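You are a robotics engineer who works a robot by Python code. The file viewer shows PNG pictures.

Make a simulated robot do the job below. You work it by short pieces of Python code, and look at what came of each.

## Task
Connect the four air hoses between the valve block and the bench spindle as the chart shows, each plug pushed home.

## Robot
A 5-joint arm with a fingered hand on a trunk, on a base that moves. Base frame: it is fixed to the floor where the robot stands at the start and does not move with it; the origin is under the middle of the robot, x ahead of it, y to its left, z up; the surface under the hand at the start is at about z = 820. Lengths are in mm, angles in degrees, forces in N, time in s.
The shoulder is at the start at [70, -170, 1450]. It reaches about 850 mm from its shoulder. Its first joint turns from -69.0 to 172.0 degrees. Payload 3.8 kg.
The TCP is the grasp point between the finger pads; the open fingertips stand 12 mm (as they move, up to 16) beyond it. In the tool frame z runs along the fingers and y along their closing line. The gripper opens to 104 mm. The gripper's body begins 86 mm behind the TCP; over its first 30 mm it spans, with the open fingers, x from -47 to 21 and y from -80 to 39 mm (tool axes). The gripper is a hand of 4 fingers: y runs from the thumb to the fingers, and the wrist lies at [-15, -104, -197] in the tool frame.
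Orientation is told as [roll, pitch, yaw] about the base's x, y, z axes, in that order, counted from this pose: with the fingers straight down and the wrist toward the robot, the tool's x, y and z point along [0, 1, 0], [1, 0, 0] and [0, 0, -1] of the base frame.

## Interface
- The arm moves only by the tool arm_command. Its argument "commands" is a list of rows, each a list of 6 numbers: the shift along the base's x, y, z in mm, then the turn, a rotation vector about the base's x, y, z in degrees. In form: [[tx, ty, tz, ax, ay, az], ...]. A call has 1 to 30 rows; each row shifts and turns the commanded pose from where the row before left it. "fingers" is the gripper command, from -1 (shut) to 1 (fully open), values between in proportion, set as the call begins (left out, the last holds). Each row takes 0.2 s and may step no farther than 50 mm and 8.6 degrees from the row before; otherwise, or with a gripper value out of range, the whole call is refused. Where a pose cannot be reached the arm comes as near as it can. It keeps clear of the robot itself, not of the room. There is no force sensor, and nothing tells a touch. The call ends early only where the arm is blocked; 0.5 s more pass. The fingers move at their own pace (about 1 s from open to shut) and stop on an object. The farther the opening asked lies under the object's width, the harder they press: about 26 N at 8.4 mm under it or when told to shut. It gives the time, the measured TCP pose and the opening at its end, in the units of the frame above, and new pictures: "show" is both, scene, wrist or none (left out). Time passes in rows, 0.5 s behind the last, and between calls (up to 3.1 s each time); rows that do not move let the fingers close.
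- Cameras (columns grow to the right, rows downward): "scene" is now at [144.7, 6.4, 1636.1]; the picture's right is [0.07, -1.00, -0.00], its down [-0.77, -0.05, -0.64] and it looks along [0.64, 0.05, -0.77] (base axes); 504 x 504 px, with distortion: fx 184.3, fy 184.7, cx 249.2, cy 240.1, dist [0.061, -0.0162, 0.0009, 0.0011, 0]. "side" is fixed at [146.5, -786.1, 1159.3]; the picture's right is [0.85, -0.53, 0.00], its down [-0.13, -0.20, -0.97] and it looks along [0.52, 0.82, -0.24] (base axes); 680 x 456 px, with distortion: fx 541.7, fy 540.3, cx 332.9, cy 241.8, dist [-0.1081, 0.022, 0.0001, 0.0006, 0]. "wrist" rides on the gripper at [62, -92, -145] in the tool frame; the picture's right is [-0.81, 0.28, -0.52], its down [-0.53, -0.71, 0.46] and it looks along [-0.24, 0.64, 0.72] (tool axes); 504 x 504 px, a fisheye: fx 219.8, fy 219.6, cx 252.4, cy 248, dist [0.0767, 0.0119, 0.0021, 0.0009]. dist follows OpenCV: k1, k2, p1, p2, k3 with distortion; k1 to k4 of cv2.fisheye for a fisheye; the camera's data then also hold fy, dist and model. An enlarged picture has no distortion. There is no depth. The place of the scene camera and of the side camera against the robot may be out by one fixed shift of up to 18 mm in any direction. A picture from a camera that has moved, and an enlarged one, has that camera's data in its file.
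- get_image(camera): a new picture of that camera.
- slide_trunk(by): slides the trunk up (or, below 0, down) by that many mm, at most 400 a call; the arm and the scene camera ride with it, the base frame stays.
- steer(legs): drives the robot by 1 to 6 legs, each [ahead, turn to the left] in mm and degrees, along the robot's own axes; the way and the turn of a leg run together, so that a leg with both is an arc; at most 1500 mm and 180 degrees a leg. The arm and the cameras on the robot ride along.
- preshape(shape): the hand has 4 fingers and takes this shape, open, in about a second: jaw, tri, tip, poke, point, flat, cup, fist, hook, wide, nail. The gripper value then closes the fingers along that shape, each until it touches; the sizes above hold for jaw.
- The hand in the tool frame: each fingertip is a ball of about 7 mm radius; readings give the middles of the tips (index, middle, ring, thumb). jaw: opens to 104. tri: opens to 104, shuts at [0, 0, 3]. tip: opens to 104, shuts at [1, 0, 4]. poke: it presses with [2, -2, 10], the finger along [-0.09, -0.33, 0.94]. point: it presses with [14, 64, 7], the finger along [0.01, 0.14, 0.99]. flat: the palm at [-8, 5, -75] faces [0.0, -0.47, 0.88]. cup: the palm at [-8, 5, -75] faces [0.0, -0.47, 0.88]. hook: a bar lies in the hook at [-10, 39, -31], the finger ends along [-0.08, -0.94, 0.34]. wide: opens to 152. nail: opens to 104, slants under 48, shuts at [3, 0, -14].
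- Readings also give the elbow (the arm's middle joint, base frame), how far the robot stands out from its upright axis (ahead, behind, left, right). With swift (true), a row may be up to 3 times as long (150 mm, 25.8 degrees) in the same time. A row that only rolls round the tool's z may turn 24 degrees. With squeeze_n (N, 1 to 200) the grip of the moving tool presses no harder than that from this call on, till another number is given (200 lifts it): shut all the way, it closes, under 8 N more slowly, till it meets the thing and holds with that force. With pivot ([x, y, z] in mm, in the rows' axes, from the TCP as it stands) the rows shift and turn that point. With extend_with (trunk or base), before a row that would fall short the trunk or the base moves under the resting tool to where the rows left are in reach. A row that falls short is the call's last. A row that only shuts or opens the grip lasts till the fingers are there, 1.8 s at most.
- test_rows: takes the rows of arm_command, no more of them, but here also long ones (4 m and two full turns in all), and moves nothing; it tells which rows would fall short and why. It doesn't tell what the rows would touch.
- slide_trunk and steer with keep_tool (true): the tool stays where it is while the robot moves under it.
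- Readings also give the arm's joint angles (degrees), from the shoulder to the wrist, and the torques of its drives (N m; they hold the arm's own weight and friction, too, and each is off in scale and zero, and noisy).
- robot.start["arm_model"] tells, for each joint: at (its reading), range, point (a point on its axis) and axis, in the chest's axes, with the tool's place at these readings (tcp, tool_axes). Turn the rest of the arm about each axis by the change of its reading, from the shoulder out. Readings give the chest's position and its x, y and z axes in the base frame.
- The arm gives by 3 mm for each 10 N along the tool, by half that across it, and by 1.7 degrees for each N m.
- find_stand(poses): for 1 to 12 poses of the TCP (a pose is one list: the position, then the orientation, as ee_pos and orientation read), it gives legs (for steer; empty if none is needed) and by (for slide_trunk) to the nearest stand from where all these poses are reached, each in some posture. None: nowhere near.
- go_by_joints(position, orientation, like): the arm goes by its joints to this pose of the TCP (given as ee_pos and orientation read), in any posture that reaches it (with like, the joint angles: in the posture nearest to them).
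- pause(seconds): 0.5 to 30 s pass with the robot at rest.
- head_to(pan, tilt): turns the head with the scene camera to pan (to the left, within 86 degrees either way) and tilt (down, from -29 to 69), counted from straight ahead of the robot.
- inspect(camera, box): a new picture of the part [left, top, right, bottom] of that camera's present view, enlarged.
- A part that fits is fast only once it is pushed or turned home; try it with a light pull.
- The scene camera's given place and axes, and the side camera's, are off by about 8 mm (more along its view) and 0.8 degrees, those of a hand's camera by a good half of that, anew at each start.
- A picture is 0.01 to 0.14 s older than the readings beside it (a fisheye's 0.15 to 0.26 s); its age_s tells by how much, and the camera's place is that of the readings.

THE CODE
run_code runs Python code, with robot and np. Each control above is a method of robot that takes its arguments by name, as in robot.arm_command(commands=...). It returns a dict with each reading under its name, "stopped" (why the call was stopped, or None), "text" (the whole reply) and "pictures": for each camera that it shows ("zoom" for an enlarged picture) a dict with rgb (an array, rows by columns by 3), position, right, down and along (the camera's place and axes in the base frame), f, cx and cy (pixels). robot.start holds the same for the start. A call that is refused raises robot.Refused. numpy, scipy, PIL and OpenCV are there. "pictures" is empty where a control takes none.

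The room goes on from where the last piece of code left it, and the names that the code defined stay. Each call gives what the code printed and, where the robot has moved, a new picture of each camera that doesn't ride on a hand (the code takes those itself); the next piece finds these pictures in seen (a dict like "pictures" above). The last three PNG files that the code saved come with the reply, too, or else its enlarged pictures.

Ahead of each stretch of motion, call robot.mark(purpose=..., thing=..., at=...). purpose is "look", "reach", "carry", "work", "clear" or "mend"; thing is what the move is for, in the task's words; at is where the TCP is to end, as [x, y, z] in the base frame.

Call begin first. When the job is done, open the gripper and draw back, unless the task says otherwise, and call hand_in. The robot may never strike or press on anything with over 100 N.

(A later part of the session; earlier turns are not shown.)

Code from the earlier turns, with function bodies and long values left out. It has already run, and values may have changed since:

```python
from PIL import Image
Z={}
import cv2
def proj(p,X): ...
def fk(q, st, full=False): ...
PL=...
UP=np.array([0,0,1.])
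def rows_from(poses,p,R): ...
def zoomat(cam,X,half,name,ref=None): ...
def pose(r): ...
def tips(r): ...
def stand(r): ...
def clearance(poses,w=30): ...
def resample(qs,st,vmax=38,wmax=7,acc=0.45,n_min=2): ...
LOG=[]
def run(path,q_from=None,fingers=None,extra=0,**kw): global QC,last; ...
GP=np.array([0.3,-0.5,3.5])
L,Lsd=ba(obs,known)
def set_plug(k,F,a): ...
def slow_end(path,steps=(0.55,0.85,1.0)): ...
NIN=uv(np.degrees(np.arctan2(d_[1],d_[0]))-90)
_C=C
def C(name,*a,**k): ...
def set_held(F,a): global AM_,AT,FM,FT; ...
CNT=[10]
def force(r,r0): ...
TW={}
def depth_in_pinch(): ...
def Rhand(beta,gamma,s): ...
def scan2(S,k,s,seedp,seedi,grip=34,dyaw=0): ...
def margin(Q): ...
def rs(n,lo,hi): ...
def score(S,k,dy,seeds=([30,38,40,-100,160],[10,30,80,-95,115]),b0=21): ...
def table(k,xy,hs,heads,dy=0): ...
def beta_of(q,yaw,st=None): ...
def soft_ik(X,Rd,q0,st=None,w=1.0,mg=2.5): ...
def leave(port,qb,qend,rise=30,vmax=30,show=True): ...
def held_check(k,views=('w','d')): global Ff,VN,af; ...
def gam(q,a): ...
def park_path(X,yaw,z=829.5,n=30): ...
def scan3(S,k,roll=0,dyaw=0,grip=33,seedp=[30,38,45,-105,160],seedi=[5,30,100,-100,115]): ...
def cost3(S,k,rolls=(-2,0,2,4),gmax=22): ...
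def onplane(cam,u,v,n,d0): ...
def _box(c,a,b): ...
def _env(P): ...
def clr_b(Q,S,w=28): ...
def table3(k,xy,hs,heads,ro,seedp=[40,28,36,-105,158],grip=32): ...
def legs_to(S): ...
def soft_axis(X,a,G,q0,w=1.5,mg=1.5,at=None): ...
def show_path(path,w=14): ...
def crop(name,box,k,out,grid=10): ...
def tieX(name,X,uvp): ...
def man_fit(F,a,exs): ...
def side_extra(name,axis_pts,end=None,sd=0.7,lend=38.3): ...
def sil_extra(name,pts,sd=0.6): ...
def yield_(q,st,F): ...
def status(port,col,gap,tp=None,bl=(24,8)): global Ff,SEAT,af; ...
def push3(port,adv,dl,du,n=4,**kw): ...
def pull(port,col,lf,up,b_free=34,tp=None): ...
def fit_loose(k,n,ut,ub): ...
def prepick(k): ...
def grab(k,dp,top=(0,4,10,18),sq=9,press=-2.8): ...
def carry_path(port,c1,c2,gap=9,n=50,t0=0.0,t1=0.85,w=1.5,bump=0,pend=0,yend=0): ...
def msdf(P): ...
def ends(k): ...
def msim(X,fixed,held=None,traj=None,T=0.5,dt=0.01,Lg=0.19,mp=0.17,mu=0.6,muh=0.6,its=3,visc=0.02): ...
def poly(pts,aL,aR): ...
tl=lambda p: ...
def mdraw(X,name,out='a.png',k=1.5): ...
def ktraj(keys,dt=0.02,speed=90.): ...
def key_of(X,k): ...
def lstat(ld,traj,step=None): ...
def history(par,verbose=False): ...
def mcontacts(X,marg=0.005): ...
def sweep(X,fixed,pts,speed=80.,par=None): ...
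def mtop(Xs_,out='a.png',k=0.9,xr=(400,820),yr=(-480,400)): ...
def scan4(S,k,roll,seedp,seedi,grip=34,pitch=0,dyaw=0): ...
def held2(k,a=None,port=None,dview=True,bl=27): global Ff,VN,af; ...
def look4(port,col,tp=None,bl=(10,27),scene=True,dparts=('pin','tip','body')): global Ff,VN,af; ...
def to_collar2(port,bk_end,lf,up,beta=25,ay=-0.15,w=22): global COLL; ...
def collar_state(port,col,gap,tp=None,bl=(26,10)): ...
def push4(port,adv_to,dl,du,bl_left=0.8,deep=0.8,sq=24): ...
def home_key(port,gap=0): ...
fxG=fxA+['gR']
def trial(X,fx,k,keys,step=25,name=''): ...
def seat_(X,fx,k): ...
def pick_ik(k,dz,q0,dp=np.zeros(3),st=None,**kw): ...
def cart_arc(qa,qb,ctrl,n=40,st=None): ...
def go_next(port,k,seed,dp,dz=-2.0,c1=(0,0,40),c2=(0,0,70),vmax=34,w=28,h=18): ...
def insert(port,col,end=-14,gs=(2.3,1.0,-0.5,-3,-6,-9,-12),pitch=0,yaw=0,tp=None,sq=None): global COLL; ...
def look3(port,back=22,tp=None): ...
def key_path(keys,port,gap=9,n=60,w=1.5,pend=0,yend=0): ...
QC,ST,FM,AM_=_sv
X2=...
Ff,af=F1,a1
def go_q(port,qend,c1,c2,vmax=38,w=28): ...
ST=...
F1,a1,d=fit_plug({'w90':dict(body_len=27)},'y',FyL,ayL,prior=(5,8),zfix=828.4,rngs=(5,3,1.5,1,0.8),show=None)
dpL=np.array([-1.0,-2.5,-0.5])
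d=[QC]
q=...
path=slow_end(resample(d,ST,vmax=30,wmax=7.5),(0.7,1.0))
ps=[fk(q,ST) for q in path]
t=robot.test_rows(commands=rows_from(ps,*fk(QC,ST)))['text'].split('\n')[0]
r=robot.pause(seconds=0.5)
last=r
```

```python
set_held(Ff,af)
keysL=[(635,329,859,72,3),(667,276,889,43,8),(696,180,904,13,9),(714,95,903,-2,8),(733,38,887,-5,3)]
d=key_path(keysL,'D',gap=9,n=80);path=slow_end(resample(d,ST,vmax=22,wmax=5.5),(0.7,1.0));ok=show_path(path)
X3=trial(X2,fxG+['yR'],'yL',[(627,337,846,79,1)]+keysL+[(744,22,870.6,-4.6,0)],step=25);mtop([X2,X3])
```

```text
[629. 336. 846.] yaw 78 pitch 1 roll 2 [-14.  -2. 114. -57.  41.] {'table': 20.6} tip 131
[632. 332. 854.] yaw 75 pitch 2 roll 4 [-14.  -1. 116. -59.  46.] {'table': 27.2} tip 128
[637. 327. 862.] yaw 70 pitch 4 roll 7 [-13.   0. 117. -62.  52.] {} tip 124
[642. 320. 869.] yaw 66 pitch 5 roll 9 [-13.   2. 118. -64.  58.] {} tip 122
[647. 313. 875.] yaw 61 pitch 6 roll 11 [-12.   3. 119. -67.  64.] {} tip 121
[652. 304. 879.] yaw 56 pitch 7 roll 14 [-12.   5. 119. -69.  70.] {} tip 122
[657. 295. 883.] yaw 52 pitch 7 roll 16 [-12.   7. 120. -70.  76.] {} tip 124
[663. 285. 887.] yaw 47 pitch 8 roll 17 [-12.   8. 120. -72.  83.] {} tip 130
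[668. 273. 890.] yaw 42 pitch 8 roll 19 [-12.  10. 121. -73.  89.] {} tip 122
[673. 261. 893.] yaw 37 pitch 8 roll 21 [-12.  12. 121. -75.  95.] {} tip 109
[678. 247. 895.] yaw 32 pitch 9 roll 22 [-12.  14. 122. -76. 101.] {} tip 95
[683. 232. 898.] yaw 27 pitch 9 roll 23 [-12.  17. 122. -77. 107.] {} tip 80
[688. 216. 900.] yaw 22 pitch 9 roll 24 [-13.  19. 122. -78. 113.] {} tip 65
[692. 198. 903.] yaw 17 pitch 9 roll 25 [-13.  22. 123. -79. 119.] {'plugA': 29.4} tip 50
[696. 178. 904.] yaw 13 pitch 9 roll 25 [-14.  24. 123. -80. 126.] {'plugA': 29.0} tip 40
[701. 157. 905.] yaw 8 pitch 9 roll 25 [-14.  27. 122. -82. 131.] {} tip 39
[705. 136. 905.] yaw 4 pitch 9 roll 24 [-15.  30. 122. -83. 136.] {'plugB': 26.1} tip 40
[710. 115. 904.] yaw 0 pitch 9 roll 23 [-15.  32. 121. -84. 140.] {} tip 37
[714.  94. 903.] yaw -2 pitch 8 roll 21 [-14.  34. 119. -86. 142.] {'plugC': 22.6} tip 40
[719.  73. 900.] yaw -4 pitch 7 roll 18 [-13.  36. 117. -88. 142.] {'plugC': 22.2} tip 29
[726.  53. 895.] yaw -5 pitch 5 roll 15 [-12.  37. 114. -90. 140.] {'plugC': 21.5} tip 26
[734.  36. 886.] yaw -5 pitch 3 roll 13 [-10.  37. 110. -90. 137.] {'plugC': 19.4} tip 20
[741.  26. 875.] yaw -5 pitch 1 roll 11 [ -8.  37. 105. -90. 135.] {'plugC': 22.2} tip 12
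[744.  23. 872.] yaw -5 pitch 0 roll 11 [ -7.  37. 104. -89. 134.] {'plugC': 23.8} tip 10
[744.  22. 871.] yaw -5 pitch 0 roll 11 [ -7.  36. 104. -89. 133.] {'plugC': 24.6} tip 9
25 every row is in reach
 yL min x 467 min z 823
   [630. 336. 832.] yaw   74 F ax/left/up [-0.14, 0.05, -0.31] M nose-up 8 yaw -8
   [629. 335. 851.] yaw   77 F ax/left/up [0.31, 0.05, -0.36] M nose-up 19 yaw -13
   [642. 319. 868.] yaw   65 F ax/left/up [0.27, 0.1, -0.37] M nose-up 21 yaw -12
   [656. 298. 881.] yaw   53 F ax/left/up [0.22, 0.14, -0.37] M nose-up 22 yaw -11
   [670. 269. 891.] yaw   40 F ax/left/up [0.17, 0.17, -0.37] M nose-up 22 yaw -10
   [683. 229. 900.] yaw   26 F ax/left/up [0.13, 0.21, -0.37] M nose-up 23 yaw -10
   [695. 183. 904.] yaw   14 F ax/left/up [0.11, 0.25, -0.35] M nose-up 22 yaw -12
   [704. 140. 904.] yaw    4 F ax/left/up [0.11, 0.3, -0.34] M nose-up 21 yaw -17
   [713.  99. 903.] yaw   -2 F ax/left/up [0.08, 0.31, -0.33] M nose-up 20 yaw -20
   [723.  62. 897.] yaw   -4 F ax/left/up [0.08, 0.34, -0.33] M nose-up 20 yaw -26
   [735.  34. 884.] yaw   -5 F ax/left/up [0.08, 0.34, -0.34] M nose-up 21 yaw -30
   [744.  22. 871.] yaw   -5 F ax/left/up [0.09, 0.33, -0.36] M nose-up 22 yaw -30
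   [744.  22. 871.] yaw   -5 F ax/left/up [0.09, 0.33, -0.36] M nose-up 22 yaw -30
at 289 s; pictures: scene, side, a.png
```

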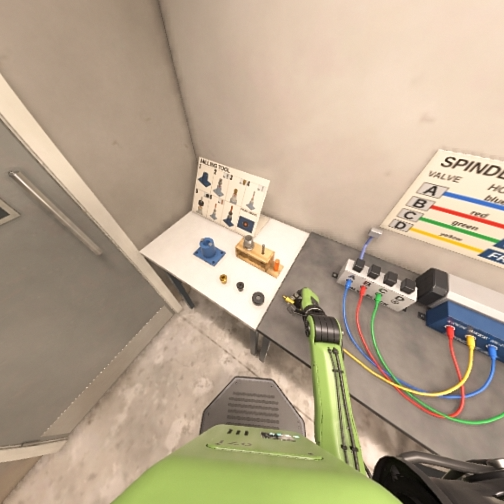

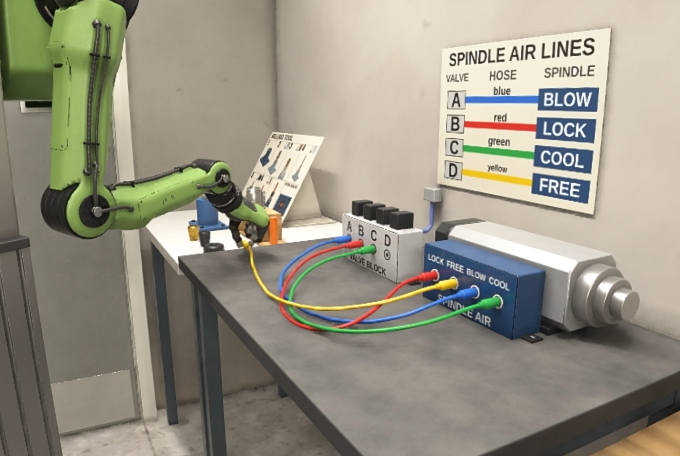

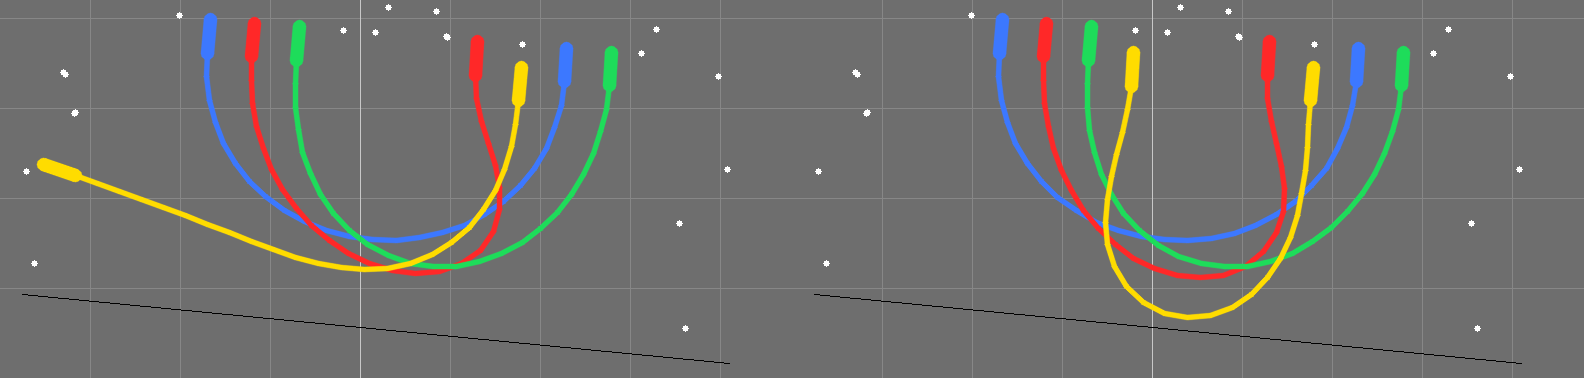

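```python
robot.mark(purpose='carry',thing='left plug of the yellow hose, to port D',at=fk(path[-1],ST)[0].round(0).tolist())
r=run(path[:3],fingers=-1,squeeze_n=14)
PL['yL']=(PL['yL'][0],71.);held_check('yL'); depth_in_pinch()
```

```text
t 289.9 stopped None ee [635.9, 324.3, 866.9] [31.2, 6.4, -15.0] w 17.3 meas-cmd [-0.8 -2.2  0.1] [-0.22, -0.26, 0.12] dq [-0.3  0.3  0.5 -0.  -0.1] chest [177.2, 269.6, 1335.7]
  tips [0.9, 11.1, 2.1] [0.7, -12.8, 2.3] torq [4.7 1.6 4.8 0.8 0.1]
{"joints allow a turn about the tool's z of": [0.0, 0.0]}
fit F [642.08, 343.76, 865.87] yaw 70.7 pitch 6.2 sd [0.18, 0.09, 0.34, 0.21, 0.5] {'w93': (51, 0.12), 'd_93': (10, 0.61)} 
tool [17.   1.  11.4] [0.908, 0.062, 0.414]
grip 18.6 behind the front; axis beyond the tips by 1.6; tips 23.9 apart
at 290 s; pictures: scene, side, a.png
```

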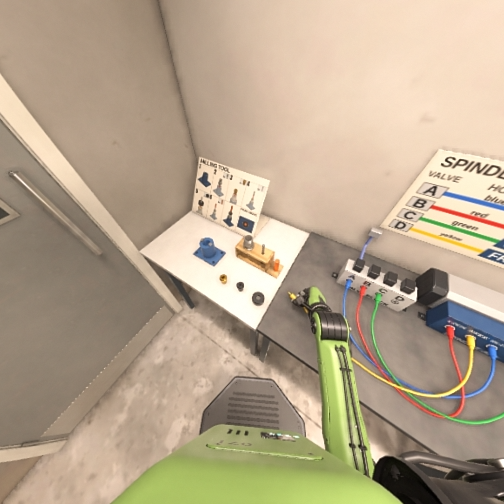

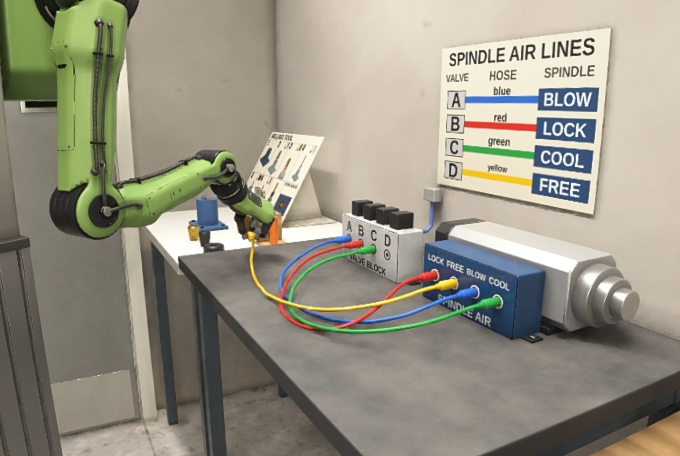

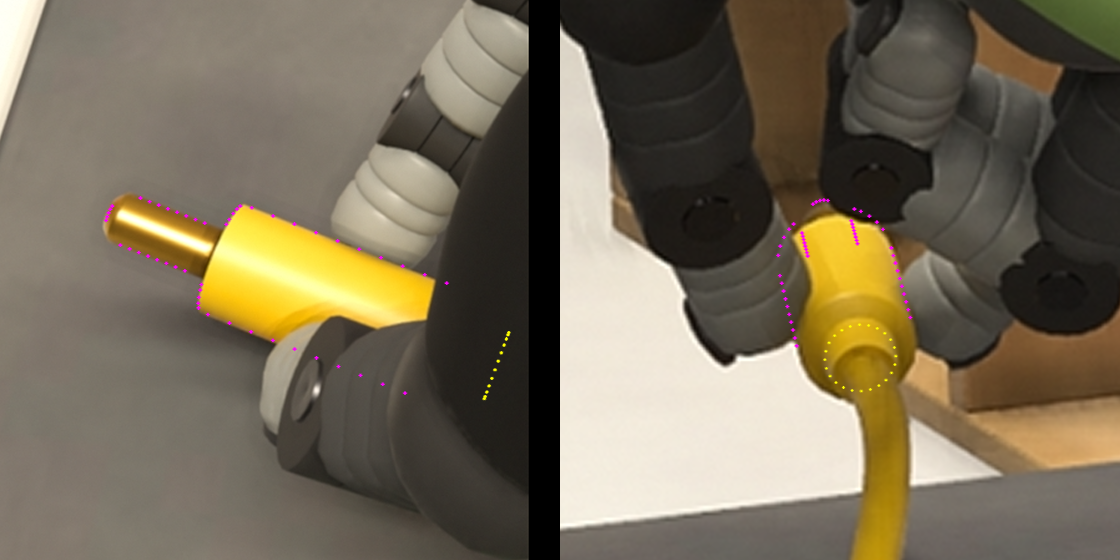

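```python
def toolview(name,r_,size=600,span=50):
    p,R=pose(r_);cam=C(name);cp=np.array([62,-92,-145.]);ax=np.array([2,0,4.])-cp;ax/=np.linalg.norm(ax);u=np.array([-1,0,0.]);u-=(u@ax)*ax;u/=np.linalg.norm(u);v=np.cross(ax,u)
    g=np.linspace(-span/2,span/2,size);U,V=np.meshgrid(g,g);P=np.array([2,0,4.])+U.ravel()[:,None]*u+V.ravel()[:,None]*v
    uv_=proj(cam,P@R.T+p).reshape(size,size,2).astype(np.float32);return cv2.remap(Z[name]['rgb'],uv_[...,0],uv_[...,1],cv2.INTER_CUBIC)
rY=[r_ for q,r_ in LOG if abs(r_['time_s']-264.1)<0.05][0]
A_=toolview('w81',rY);B_=toolview('w93',last)
for im in (A_,B_):
    for k in range(0,600,60): cv2.line(im,(k,0),(k,600),(255,255,255),1);cv2.line(im,(0,k),(600,k),(255,255,255),1)
Image.fromarray(np.hstack([A_,B_])).save('a.png')
for q,r_ in LOG[-22:]: print(r_['time_s'],r_['width'],r_['fingertips'])
```

```text
242.9 29.6 [[-0.9, 20.6, 4.5], [-8.4, -4.8, -48.0], [-25.5, -7.8, -54.4], [-0.4, -22.8, 3.3]]
245.2 9.2 [[0.6, 10.1, 4.3], [-7.9, -1.2, -58.3], [-24.8, -5.1, -63.5], [1.7, -15.3, 2.9]]
249.2 10.1 [[0.9, 10.3, 3.8], [-8.0, -1.7, -58.6], [-25.9, -4.2, -64.9], [1.1, -14.3, 2.7]]
250.5 10.1 [[0.9, 10.3, 3.8], [-8.0, -1.7, -58.6], [-25.9, -4.2, -64.9], [1.1, -14.3, 2.7]]
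252.6 8.5 [[0.9, 10.3, 3.8], [-8.0, -1.7, -58.6], [-25.7, -3.8, -66.6], [-1.1, -13.1, 3.0]]
254.0 20.2 [[0.2, 18.1, 3.4], [-9.4, -3.7, -49.2], [-24.6, -6.2, -55.6], [-0.6, -19.0, 2.7]]
256.3 0.0 [[1.2, 6.8, 5.6], [-9.3, -2.8, -59.1], [-24.4, -5.0, -65.2], [-3.1, -7.9, 2.4]]
257.3 0.0 [[1.2, 6.8, 5.6], [-9.3, -2.8, -59.1], [-24.4, -5.0, -65.2], [-3.9, -7.7, 1.9]]
258.6 0.0 [[2.5, 4.9, 4.8], [-8.3, -1.9, -58.6], [-24.6, -4.4, -65.2], [-1.4, -11.1, 3.8]]
261.9 28.8 [[1.2, 20.0, 4.0], [-9.4, -4.5, -47.8], [-24.7, -6.6, -55.1], [0.7, -22.3, 2.8]]
264.1 11.1 [[0.8, 12.4, 3.7], [-8.4, -4.1, -55.6], [-24.5, -6.0, -63.0], [0.9, -11.9, 3.4]]
268.6 9.9 [[0.2, 13.4, 4.3], [-7.7, -2.3, -58.4], [-24.6, -3.8, -64.9], [-1.0, -11.3, 2.7]]
269.9 10.2 [[0.2, 13.4, 4.3], [-7.7, -2.3, -58.4], [-24.6, -3.8, -64.9], [0.2, -10.6, 1.4]]
272.1 8.8 [[0.4, 12.8, 4.4], [-7.7, -2.3, -58.4], [-24.6, -3.8, -64.9], [-1.7, -10.4, 2.4]]
273.5 20.9 [[1.1, 18.7, 4.2], [-7.9, -4.1, -50.4], [-24.7, -8.0, -55.6], [0.2, -19.0, 3.0]]
275.6 1.1 [[1.0, 8.4, 4.7], [-9.0, -2.7, -57.7], [-24.9, -5.4, -65.3], [-3.9, -6.6, 2.3]]
276.4 1.1 [[1.0, 8.4, 4.7], [-9.2, -2.6, -57.6], [-24.6, -5.6, -65.2], [-3.8, -7.4, 2.3]]
277.6 0.3 [[1.6, 7.2, 4.3], [-7.8, -2.2, -58.7], [-25.5, -3.8, -66.6], [-1.0, -10.9, 3.2]]
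281.3 29.6 [[-0.1, 21.6, 3.5], [-8.2, -3.6, -47.5], [-25.4, -6.6, -55.6], [-0.1, -21.7, 3.4]]
286.2 28.7 [[0.2, 19.0, 4.3], [-8.2, -3.6, -47.5], [-25.4, -6.6, -55.6], [-0.1, -21.7, 3.4]]
288.4 17.1 [[1.0, 13.8, 3.6], [-7.7, -2.3, -58.0], [-25.5, -5.9, -65.1], [1.1, -13.4, 2.3]]
289.9 17.3 [[0.9, 11.1, 2.1], [-7.6, -1.9, -59.0], [-25.8, -4.1, -65.1], [0.7, -12.8, 2.3]]
at 290 s; pictures: a.png
```

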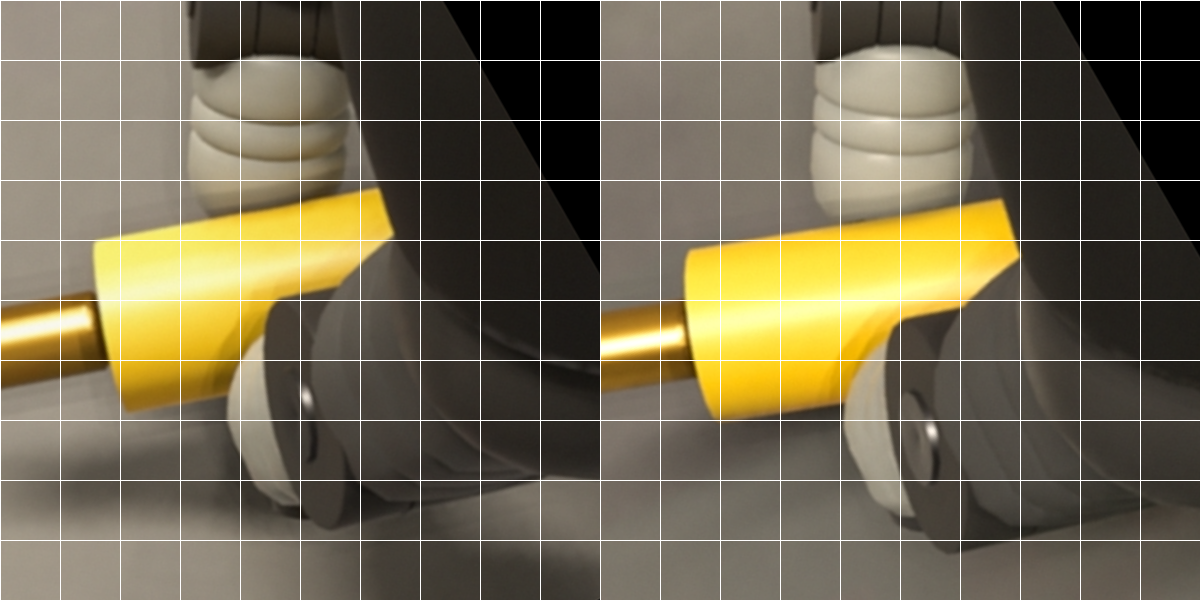

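```python
for q,r_ in LOG:
    if r_['time_s']<30 or 60<r_['time_s']<72 or 90<r_['time_s']<112 or 170<r_['time_s']<210: print(r_['time_s'],r_['ee_pos'],r_['width'],r_['fingertips'][0],r_['fingertips'][3])
r91=[r_ for q,r_ in LOG if abs(r_['time_s']-288.4)<0.05][0]
A_=toolview('w91',r91);B_=toolview('w93',last)
for im in (A_,B_):
    for k in range(0,600,60): cv2.line(im,(k,0),(k,600),(255,255,255),1);cv2.line(im,(0,k),(600,k),(255,255,255),1)
Image.fromarray(np.hstack([A_,B_])).save('a.png')
```

```text
11.5 [738.0, 294.5, 885.9] 31.8 [0.0, 22.6, 3.7] [0.6, -23.7, 3.2]
13.0 [740.4, 297.6, 832.0] 31.8 [0.0, 22.6, 3.7] [0.6, -23.7, 3.2]
13.7 [740.5, 297.5, 832.1] 18.4 [0.4, 13.8, 3.9] [-0.1, -18.4, 3.0]
19.1 [754.6, 165.7, 872.4] 0.2 [3.4, -5.5, 1.0] [-8.0, 2.1, 0.0]
60.2 [761.7, 169.6, 873.1] 0.0 [1.6, 7.8, 5.6] [-2.6, -8.6, 3.7]
64.7 [693.6, 282.7, 831.6] 29.3 [-0.3, 21.0, 3.9] [-0.1, -20.8, 2.8]
67.4 [693.5, 281.9, 857.4] 6.5 [0.8, 9.4, 4.8] [-0.8, -16.9, 1.8]
71.7 [751.7, 113.6, 870.8] 5.3 [0.8, 9.4, 4.8] [0.3, -15.8, 3.4]
91.9 [527.2, 329.0, 832.3] 28.4 [0.2, 20.8, 3.3] [1.6, -22.3, 2.2]
94.5 [526.5, 328.7, 856.1] 15.5 [1.2, 13.5, 3.6] [0.9, -12.4, 1.7]
97.9 [720.9, 151.8, 914.3] 0.0 [1.4, 6.5, 4.4] [0.4, -6.1, 3.1]
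100.1 [650.4, -43.0, 1000.8] 28.6 [-0.1, 21.0, 4.5] [0.6, -22.0, 3.2]
105.8 [712.5, 251.8, 832.7] 29.6 [-0.1, 21.0, 4.5] [0.9, -19.3, 2.0]
108.2 [712.2, 248.4, 856.8] 5.5 [1.5, 12.8, 5.1] [-0.4, -14.6, 3.1]
109.8 [737.2, 245.7, 916.4] 5.5 [0.9, 11.4, 4.6] [-0.4, -14.6, 3.1]
172.0 [637.2, -404.2, 831.5] 30.4 [1.3, 21.7, 3.5] [-0.7, -23.2, 3.0]
174.2 [637.4, -403.7, 850.9] 9.5 [1.6, 10.9, 4.9] [-0.3, -13.9, 2.5]
178.7 [730.7, -128.4, 872.4] 0.0 [1.6, 6.3, 4.8] [-0.1, -6.5, 3.5]
179.9 [720.7, -137.3, 917.3] 26.6 [-0.1, 19.0, 3.4] [-0.3, -20.5, 2.8]
198.1 [738.3, -150.4, 906.0] 26.6 [-0.1, 19.0, 3.4] [-0.3, -20.5, 2.8]
200.6 [739.3, -148.6, 832.1] 27.3 [-0.1, 19.0, 3.4] [-0.3, -20.5, 2.8]
201.5 [742.1, -147.1, 832.9] 27.4 [-0.2, 20.5, 4.0] [-0.3, -20.5, 2.8]
204.6 [736.4, -145.2, 844.0] 9.7 [0.8, 11.4, 4.1] [1.4, -13.7, 3.1]
206.9 [729.5, -136.0, 860.0] 9.3 [0.8, 11.4, 4.1] [0.3, -13.6, 3.4]
at 290 s; pictures: a.png
```

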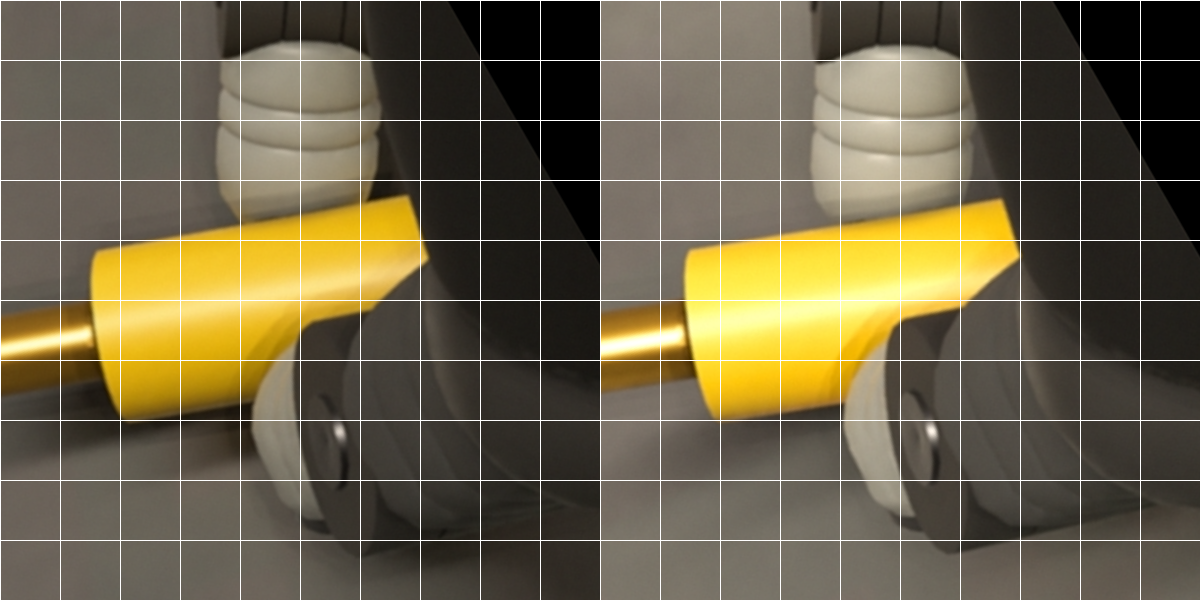

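```python
robot.mark(purpose='mend',thing='firm the light pinch on the left yellow plug',at=[float(x) for x in np.round(last['ee_pos'])])
r=run([QC,QC],fingers=-1,squeeze_n=20)
held_check('yL'); depth_in_pinch()
A_=toolview('w81',rY);B_=toolview(f'w{CNT[0]}',last)
for im in (A_,B_):
    for k in range(0,600,60): cv2.line(im,(k,0),(k,600),(255,255,255),1);cv2.line(im,(0,k),(600,k),(255,255,255),1)
Image.fromarray(np.hstack([A_,B_])).save('b.png')
```

```text
t 290.3 stopped None ee [636.1, 324.1, 867.0] [31.2, 6.2, -15.0] w 15.4 meas-cmd [-0.6 -2.4  0.2] [-0.27, -0.45, 0.12] dq [-0.3  0.3  0.5 -0.  -0.1] chest [177.2, 269.6, 1335.7]
  tips [0.9, 11.1, 2.1] [0.7, -12.8, 2.3] torq [4.6 1.7 4.7 0.9 0.1]
{"joints allow a turn about the tool's z of": [0.0, 0.0]}
fit F [642.4, 343.76, 865.2] yaw 70.6 pitch 6.3 sd [0.18, 0.09, 0.34, 0.22, 0.51] {'w94': (51, 0.13), 'd_94': (12, 0.75)} 
tool [16.8  1.2 12.1] [0.908, 0.063, 0.413]
grip 18.7 behind the front; axis beyond the tips by 2.4; tips 23.9 apart
at 290 s; pictures: scene, side, a.png, b.png
```

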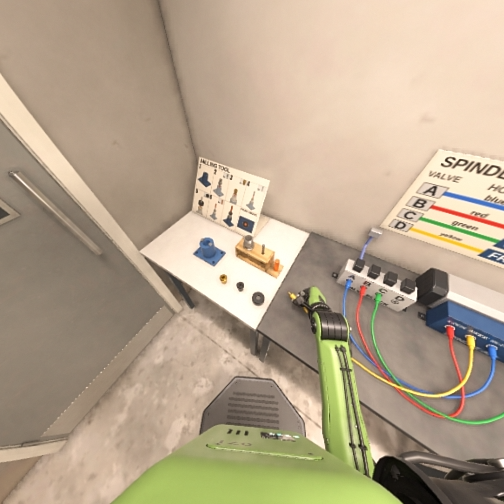

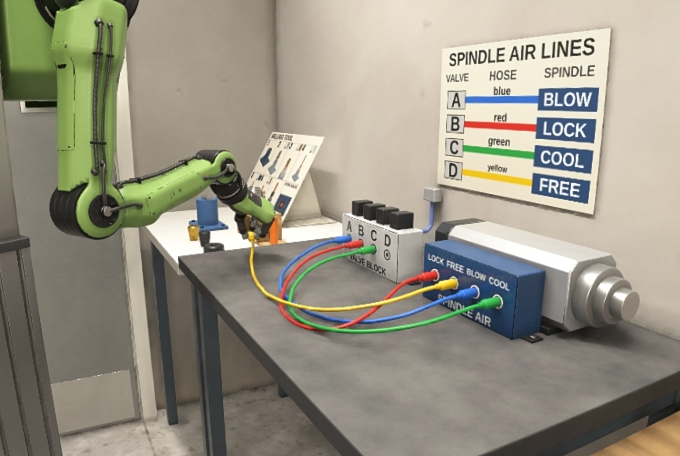

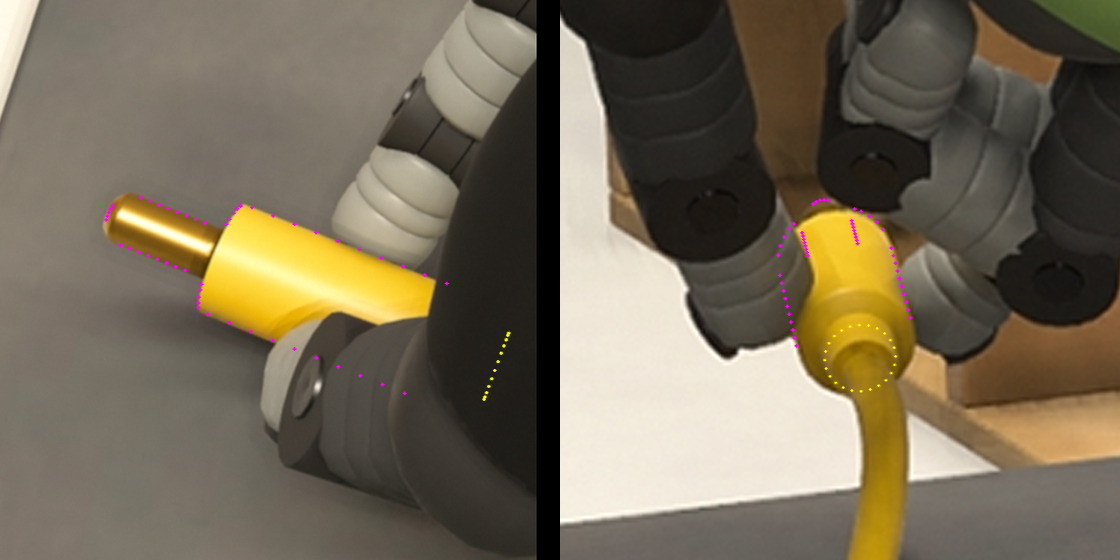

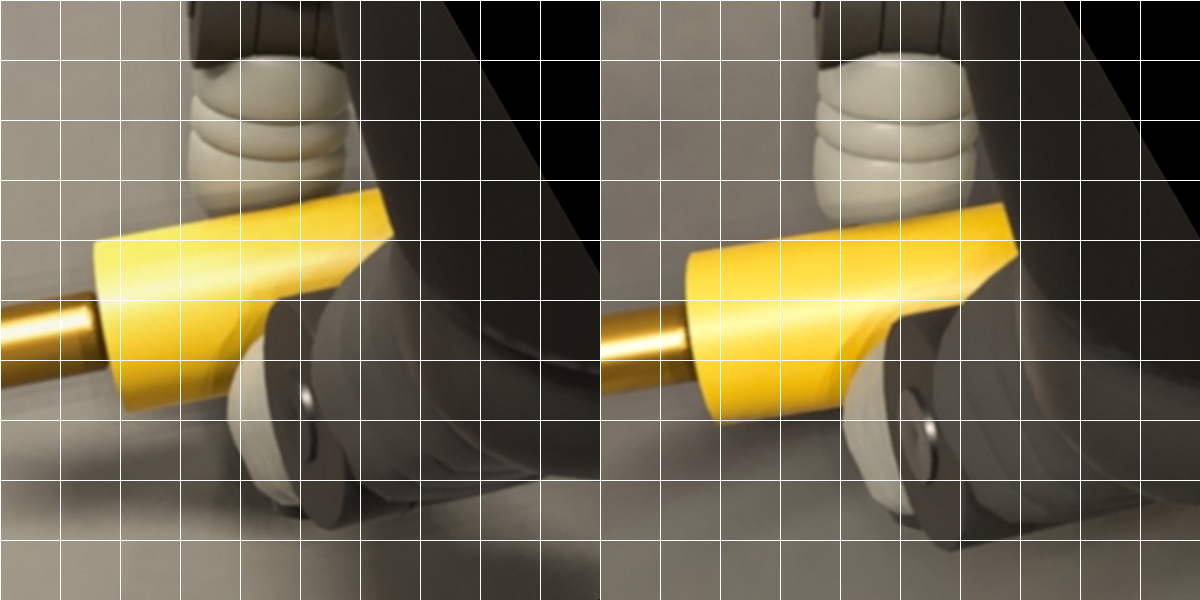

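```python
def toolview(name,r_,size=480,span=48):
    p,R=pose(r_);cam=_C(name);cp=np.array([62,-92,-145.]);ax=np.array([2,0,4.])-cp;ax/=np.linalg.norm(ax);u=np.array([-1,0,0.]);u-=(u@ax)*ax;u/=np.linalg.norm(u);v=np.cross(ax,u)
    g=np.linspace(-span/2,span/2,size);U,V=np.meshgrid(g,g);P=np.array([2,0,4.])+U.ravel()[:,None]*u+V.ravel()[:,None]*v
    uv_=proj(cam,P@R.T+p).reshape(size,size,2).astype(np.float32);im=cv2.remap(Z[name]['rgb'],uv_[...,0],uv_[...,1],cv2.INTER_CUBIC)
    for k in range(0,size,40): cv2.line(im,(k,0),(k,size),(200,200,200),1);cv2.line(im,(0,k),(size,k),(200,200,200),1)
    cv2.putText(im,f"{name} t{r_['time_s']} w{r_['width']}",(5,20),0,0.6,(255,255,255),2);return im
def nearest_log(name):
    c=np.array(Z[name]['position']);best=None
    for q,r_ in LOG:
        p,R=pose(r_);d=np.linalg.norm(p+R@np.array([62,-92,-145.])-c)
        if best is None or d<best[0]: best=(d,r_)
    return best
names=[n for n in Z if n.startswith('w')]
sel=[]
for n in names:
    d,r_=nearest_log(n)
    if r_['time_s'] in (67.4,94.5,108.2,174.2,245.2,249.2,264.1,268.6,290.3) and d<3 and r_['time_s'] not in [s[1]['time_s'] for s in sel]: sel.append((n,r_))
print([(n,r_['time_s']) for n,r_ in sel])
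T=[toolview(n,r_) for n,r_ in sel]
while len(T)%3: T.append(T[0]*0)
Image.fromarray(np.vstack([np.hstack(T[i:i+3]) for i in range(0,len(T),3)])).save('a.png')
```

```text
[('w21', 67.4), ('w34', 94.5), ('w39', 108.2), ('w59', 174.2), ('w70', 245.2), ('w71', 249.2), ('w81', 264.1), ('w82', 268.6)]
at 290 s; pictures: a.png
```

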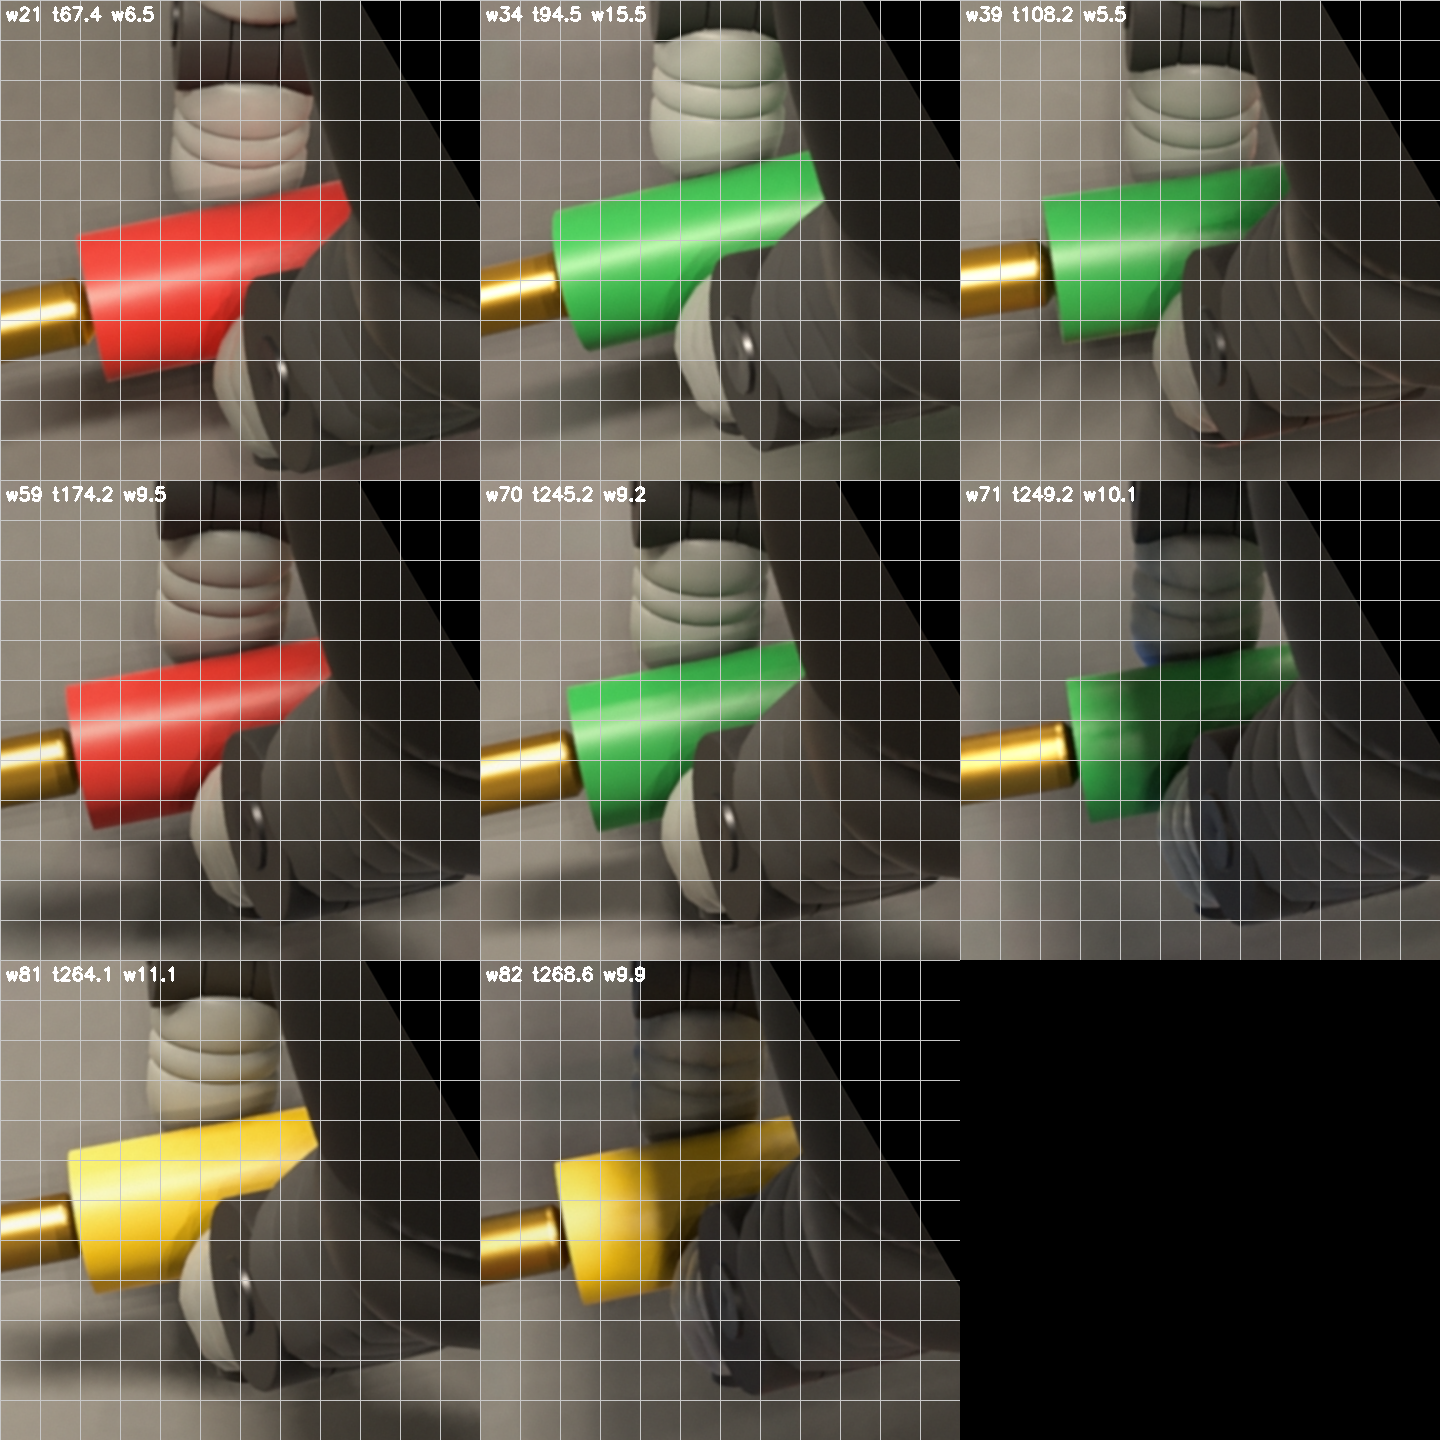

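```python
LT={r_['time_s']:(q,r_) for q,r_ in LOG}
for a_,b_ in ((35.9,39.8),(64.7,67.4),(91.9,94.5),(105.8,108.2),(130.9,134.4),(147.2,151.1),(172.0,174.2),(201.5,204.6),(242.9,245.2),(261.9,264.1),(286.2,288.4)):
    (qa,ra),(qb,rb)=LT[a_],LT[b_];S_=stand(ra)
    da=pose(ra)[0][2]-fk(qa,S_)[0][2];db=pose(rb)[0][2]-fk(qb,S_)[0][2]
    print(a_,'w after',rb['width'],'Fz %.1f'%force(ra,rb)[0][2],'pushed up by %.1f'%(da-db),'tips z',tips(ra)[[0,3],2].round(1),'ori',ra['orientation'][:2],'yield/10N',yield_(qa,S_,-10*UP)[1].round(1))
```

```text
35.9 w after 4.6 Fz -9.6 pushed up by 3.6 tips z [829.4 829.6] ori [11.5, -0.3] yield/10N [4.  2.3 3.9]
64.7 w after 6.5 Fz -8.4 pushed up by 3.0 tips z [827.9 828.9] ori [19.2, -0.1] yield/10N [3.7 2.3 3.6]
91.9 w after 15.5 Fz -7.6 pushed up by 5.0 tips z [829.6 831.2] ori [31.1, -0.1] yield/10N [2.9 2.1 2.8]
105.8 w after 5.5 Fz -14.3 pushed up by 6.2 tips z [828.3 830.9] ori [13.9, -0.1] yield/10N [1.6 1.2 1.8]
130.9 w after 9.0 Fz -6.7 pushed up by 1.7 tips z [827.9 829.9] ori [22.6, 0.3] yield/10N [ 1.1 -1.5  2.2]
147.2 w after 11.2 Fz -10.7 pushed up by 5.5 tips z [828.2 833.3] ori [10.7, 5.0] yield/10N [ 1.5 -1.   2.3]
172.0 w after 9.5 Fz -3.2 pushed up by -0.4 tips z [828.1 829. ] ori [20.2, 1.4] yield/10N [ 1.4 -1.3  2.1]
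201.5 w after 9.7 Fz -9.9 pushed up by 4.4 tips z [828.6 830.6] ori [15.6, 1.2] yield/10N [ 3.3 -0.5  4. ]
242.9 w after 9.2 Fz -8.9 pushed up by 4.3 tips z [826.9 828.4] ori [21.1, 0.3] yield/10N [ 0.6 -1.7  2.4]
261.9 w after 11.1 Fz -10.1 pushed up by 5.8 tips z [828.8 831.3] ori [22.7, 2.1] yield/10N [ 1.3 -1.4  2.4]
286.2 w after 17.1 Fz -5.7 pushed up by 4.4 tips z [828.5 829.9] ori [27.4, 1.0] yield/10N [2.7 1.6 3. ]
at 290 s; pictures: none, as the robot has not moved
```

```python
sel=[('w85',LT[273.5][1]),('w90',LT[286.2][1]),('w80',LT[261.9][1]),('w94',last),('w81',LT[264.1][1]),('w91',LT[288.4][1])]
def toolview2(name,r_,size=480,span=64,c=(2,4,4.)):
    p,R=pose(r_);cam=_C(name);cp=np.array([62,-92,-145.]);c=np.array(c);ax=c-cp;ax/=np.linalg.norm(ax);u=np.array([-1,0,0.]);u-=(u@ax)*ax;u/=np.linalg.norm(u);v=np.cross(ax,u)
    g=np.linspace(-span/2,span/2,size);U,V=np.meshgrid(g,g);P=c+U.ravel()[:,None]*u+V.ravel()[:,None]*v
    uv_=proj(cam,P@R.T+p).reshape(size,size,2).astype(np.float32);im=cv2.remap(Z[name]['rgb'],uv_[...,0],uv_[...,1],cv2.INTER_CUBIC)
    for k in range(0,size,30): cv2.line(im,(0,k),(size,k),(200,200,200),1)
    cv2.putText(im,f"{name} t{r_['time_s']} w{r_['width']}",(5,20),0,0.6,(255,255,255),2);return im
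T=[toolview2(n,r_) for n,r_ in sel]
Image.fromarray(np.vstack([np.hstack(T[i:i+3]) for i in range(0,len(T),3)])).save('a.png')
z=zoomat('side',[tips(last)[[0,3]].mean(0)+15*UP],110,'d_hand')
```

```text
d_hand 3.04 times;  1646.8 [[345.0, 228.3]]
at 290 s; pictures: a.png, d_hand.png
```

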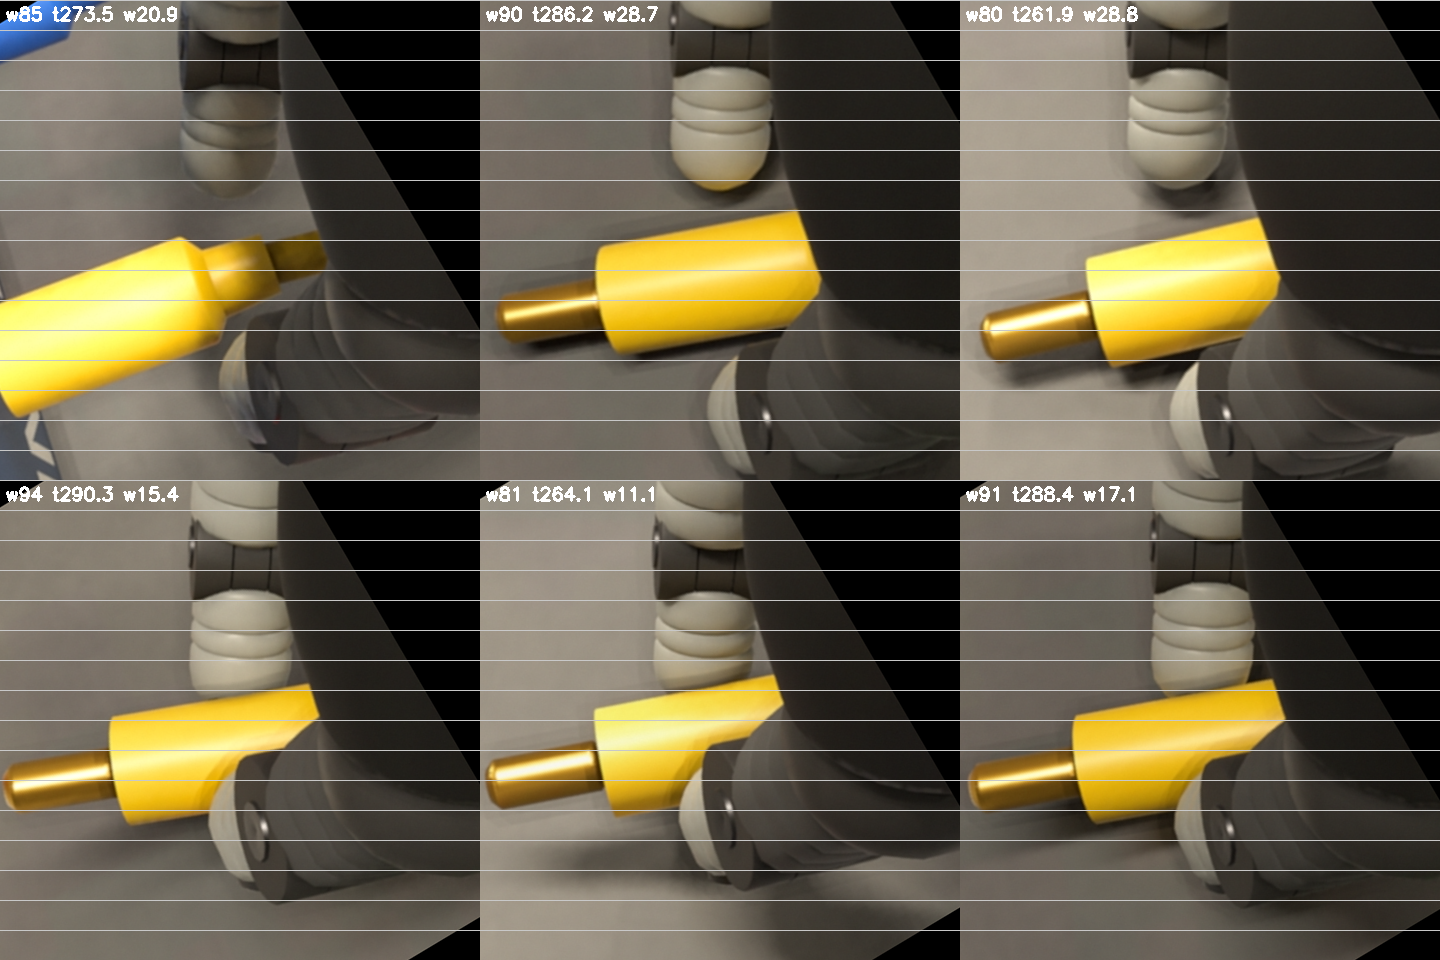

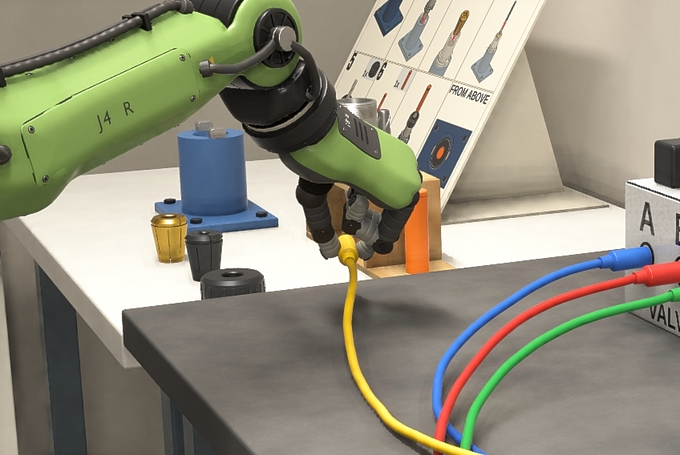

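```python
pathD=path.copy();print(np.abs(pathD[2]-QC).max())
robot.mark(purpose='carry',thing='left plug of the yellow hose, to port D',at=fk(pathD[-1],ST)[0].round(0).tolist())
r=run(pathD[3:9],fingers=-1,squeeze_n=26)
PL['yL']=(PL['yL'][0],42.);held_check('yL'); depth_in_pinch()
T=[toolview('w94',LT[290.3][1]),toolview(f'w{CNT[0]}',last),toolview('w82',LT[268.6][1])]
Image.fromarray(np.hstack(T)).save('b.png')
```

```text
0.0
t 292.1 stopped None ee [667.7, 268.7, 893.2] [37.2, 19.0, -41.0] w 14.6 meas-cmd [-0.8 -3.3 -1.2] [-0.22, -0.09, -0.04] dq [-0.1  0.4  0.4 -0.3  0.1] chest [177.2, 269.3, 1335.7]
  tips [0.9, 11.1, 2.1] [0.6, -11.6, 1.7] torq [4.7 3.5 4.  0.9 0.1]
{"joints allow a turn about the tool's z of": [20.0, 0.0]}
fit F [682.29, 282.8, 893.67] yaw 40.8 pitch 11.8 sd [0.12, 0.05, 0.26, 0.15, 0.46] {'w95': (51, 0.09), 'd_95': (1, 0.26)} 
tool [16.7  1.5 11.4] [0.916, 0.065, 0.395]
grip 18.5 behind the front; axis beyond the tips by 2.4; tips 22.7 apart
at 292 s; pictures: scene, side, a.png, b.png
```

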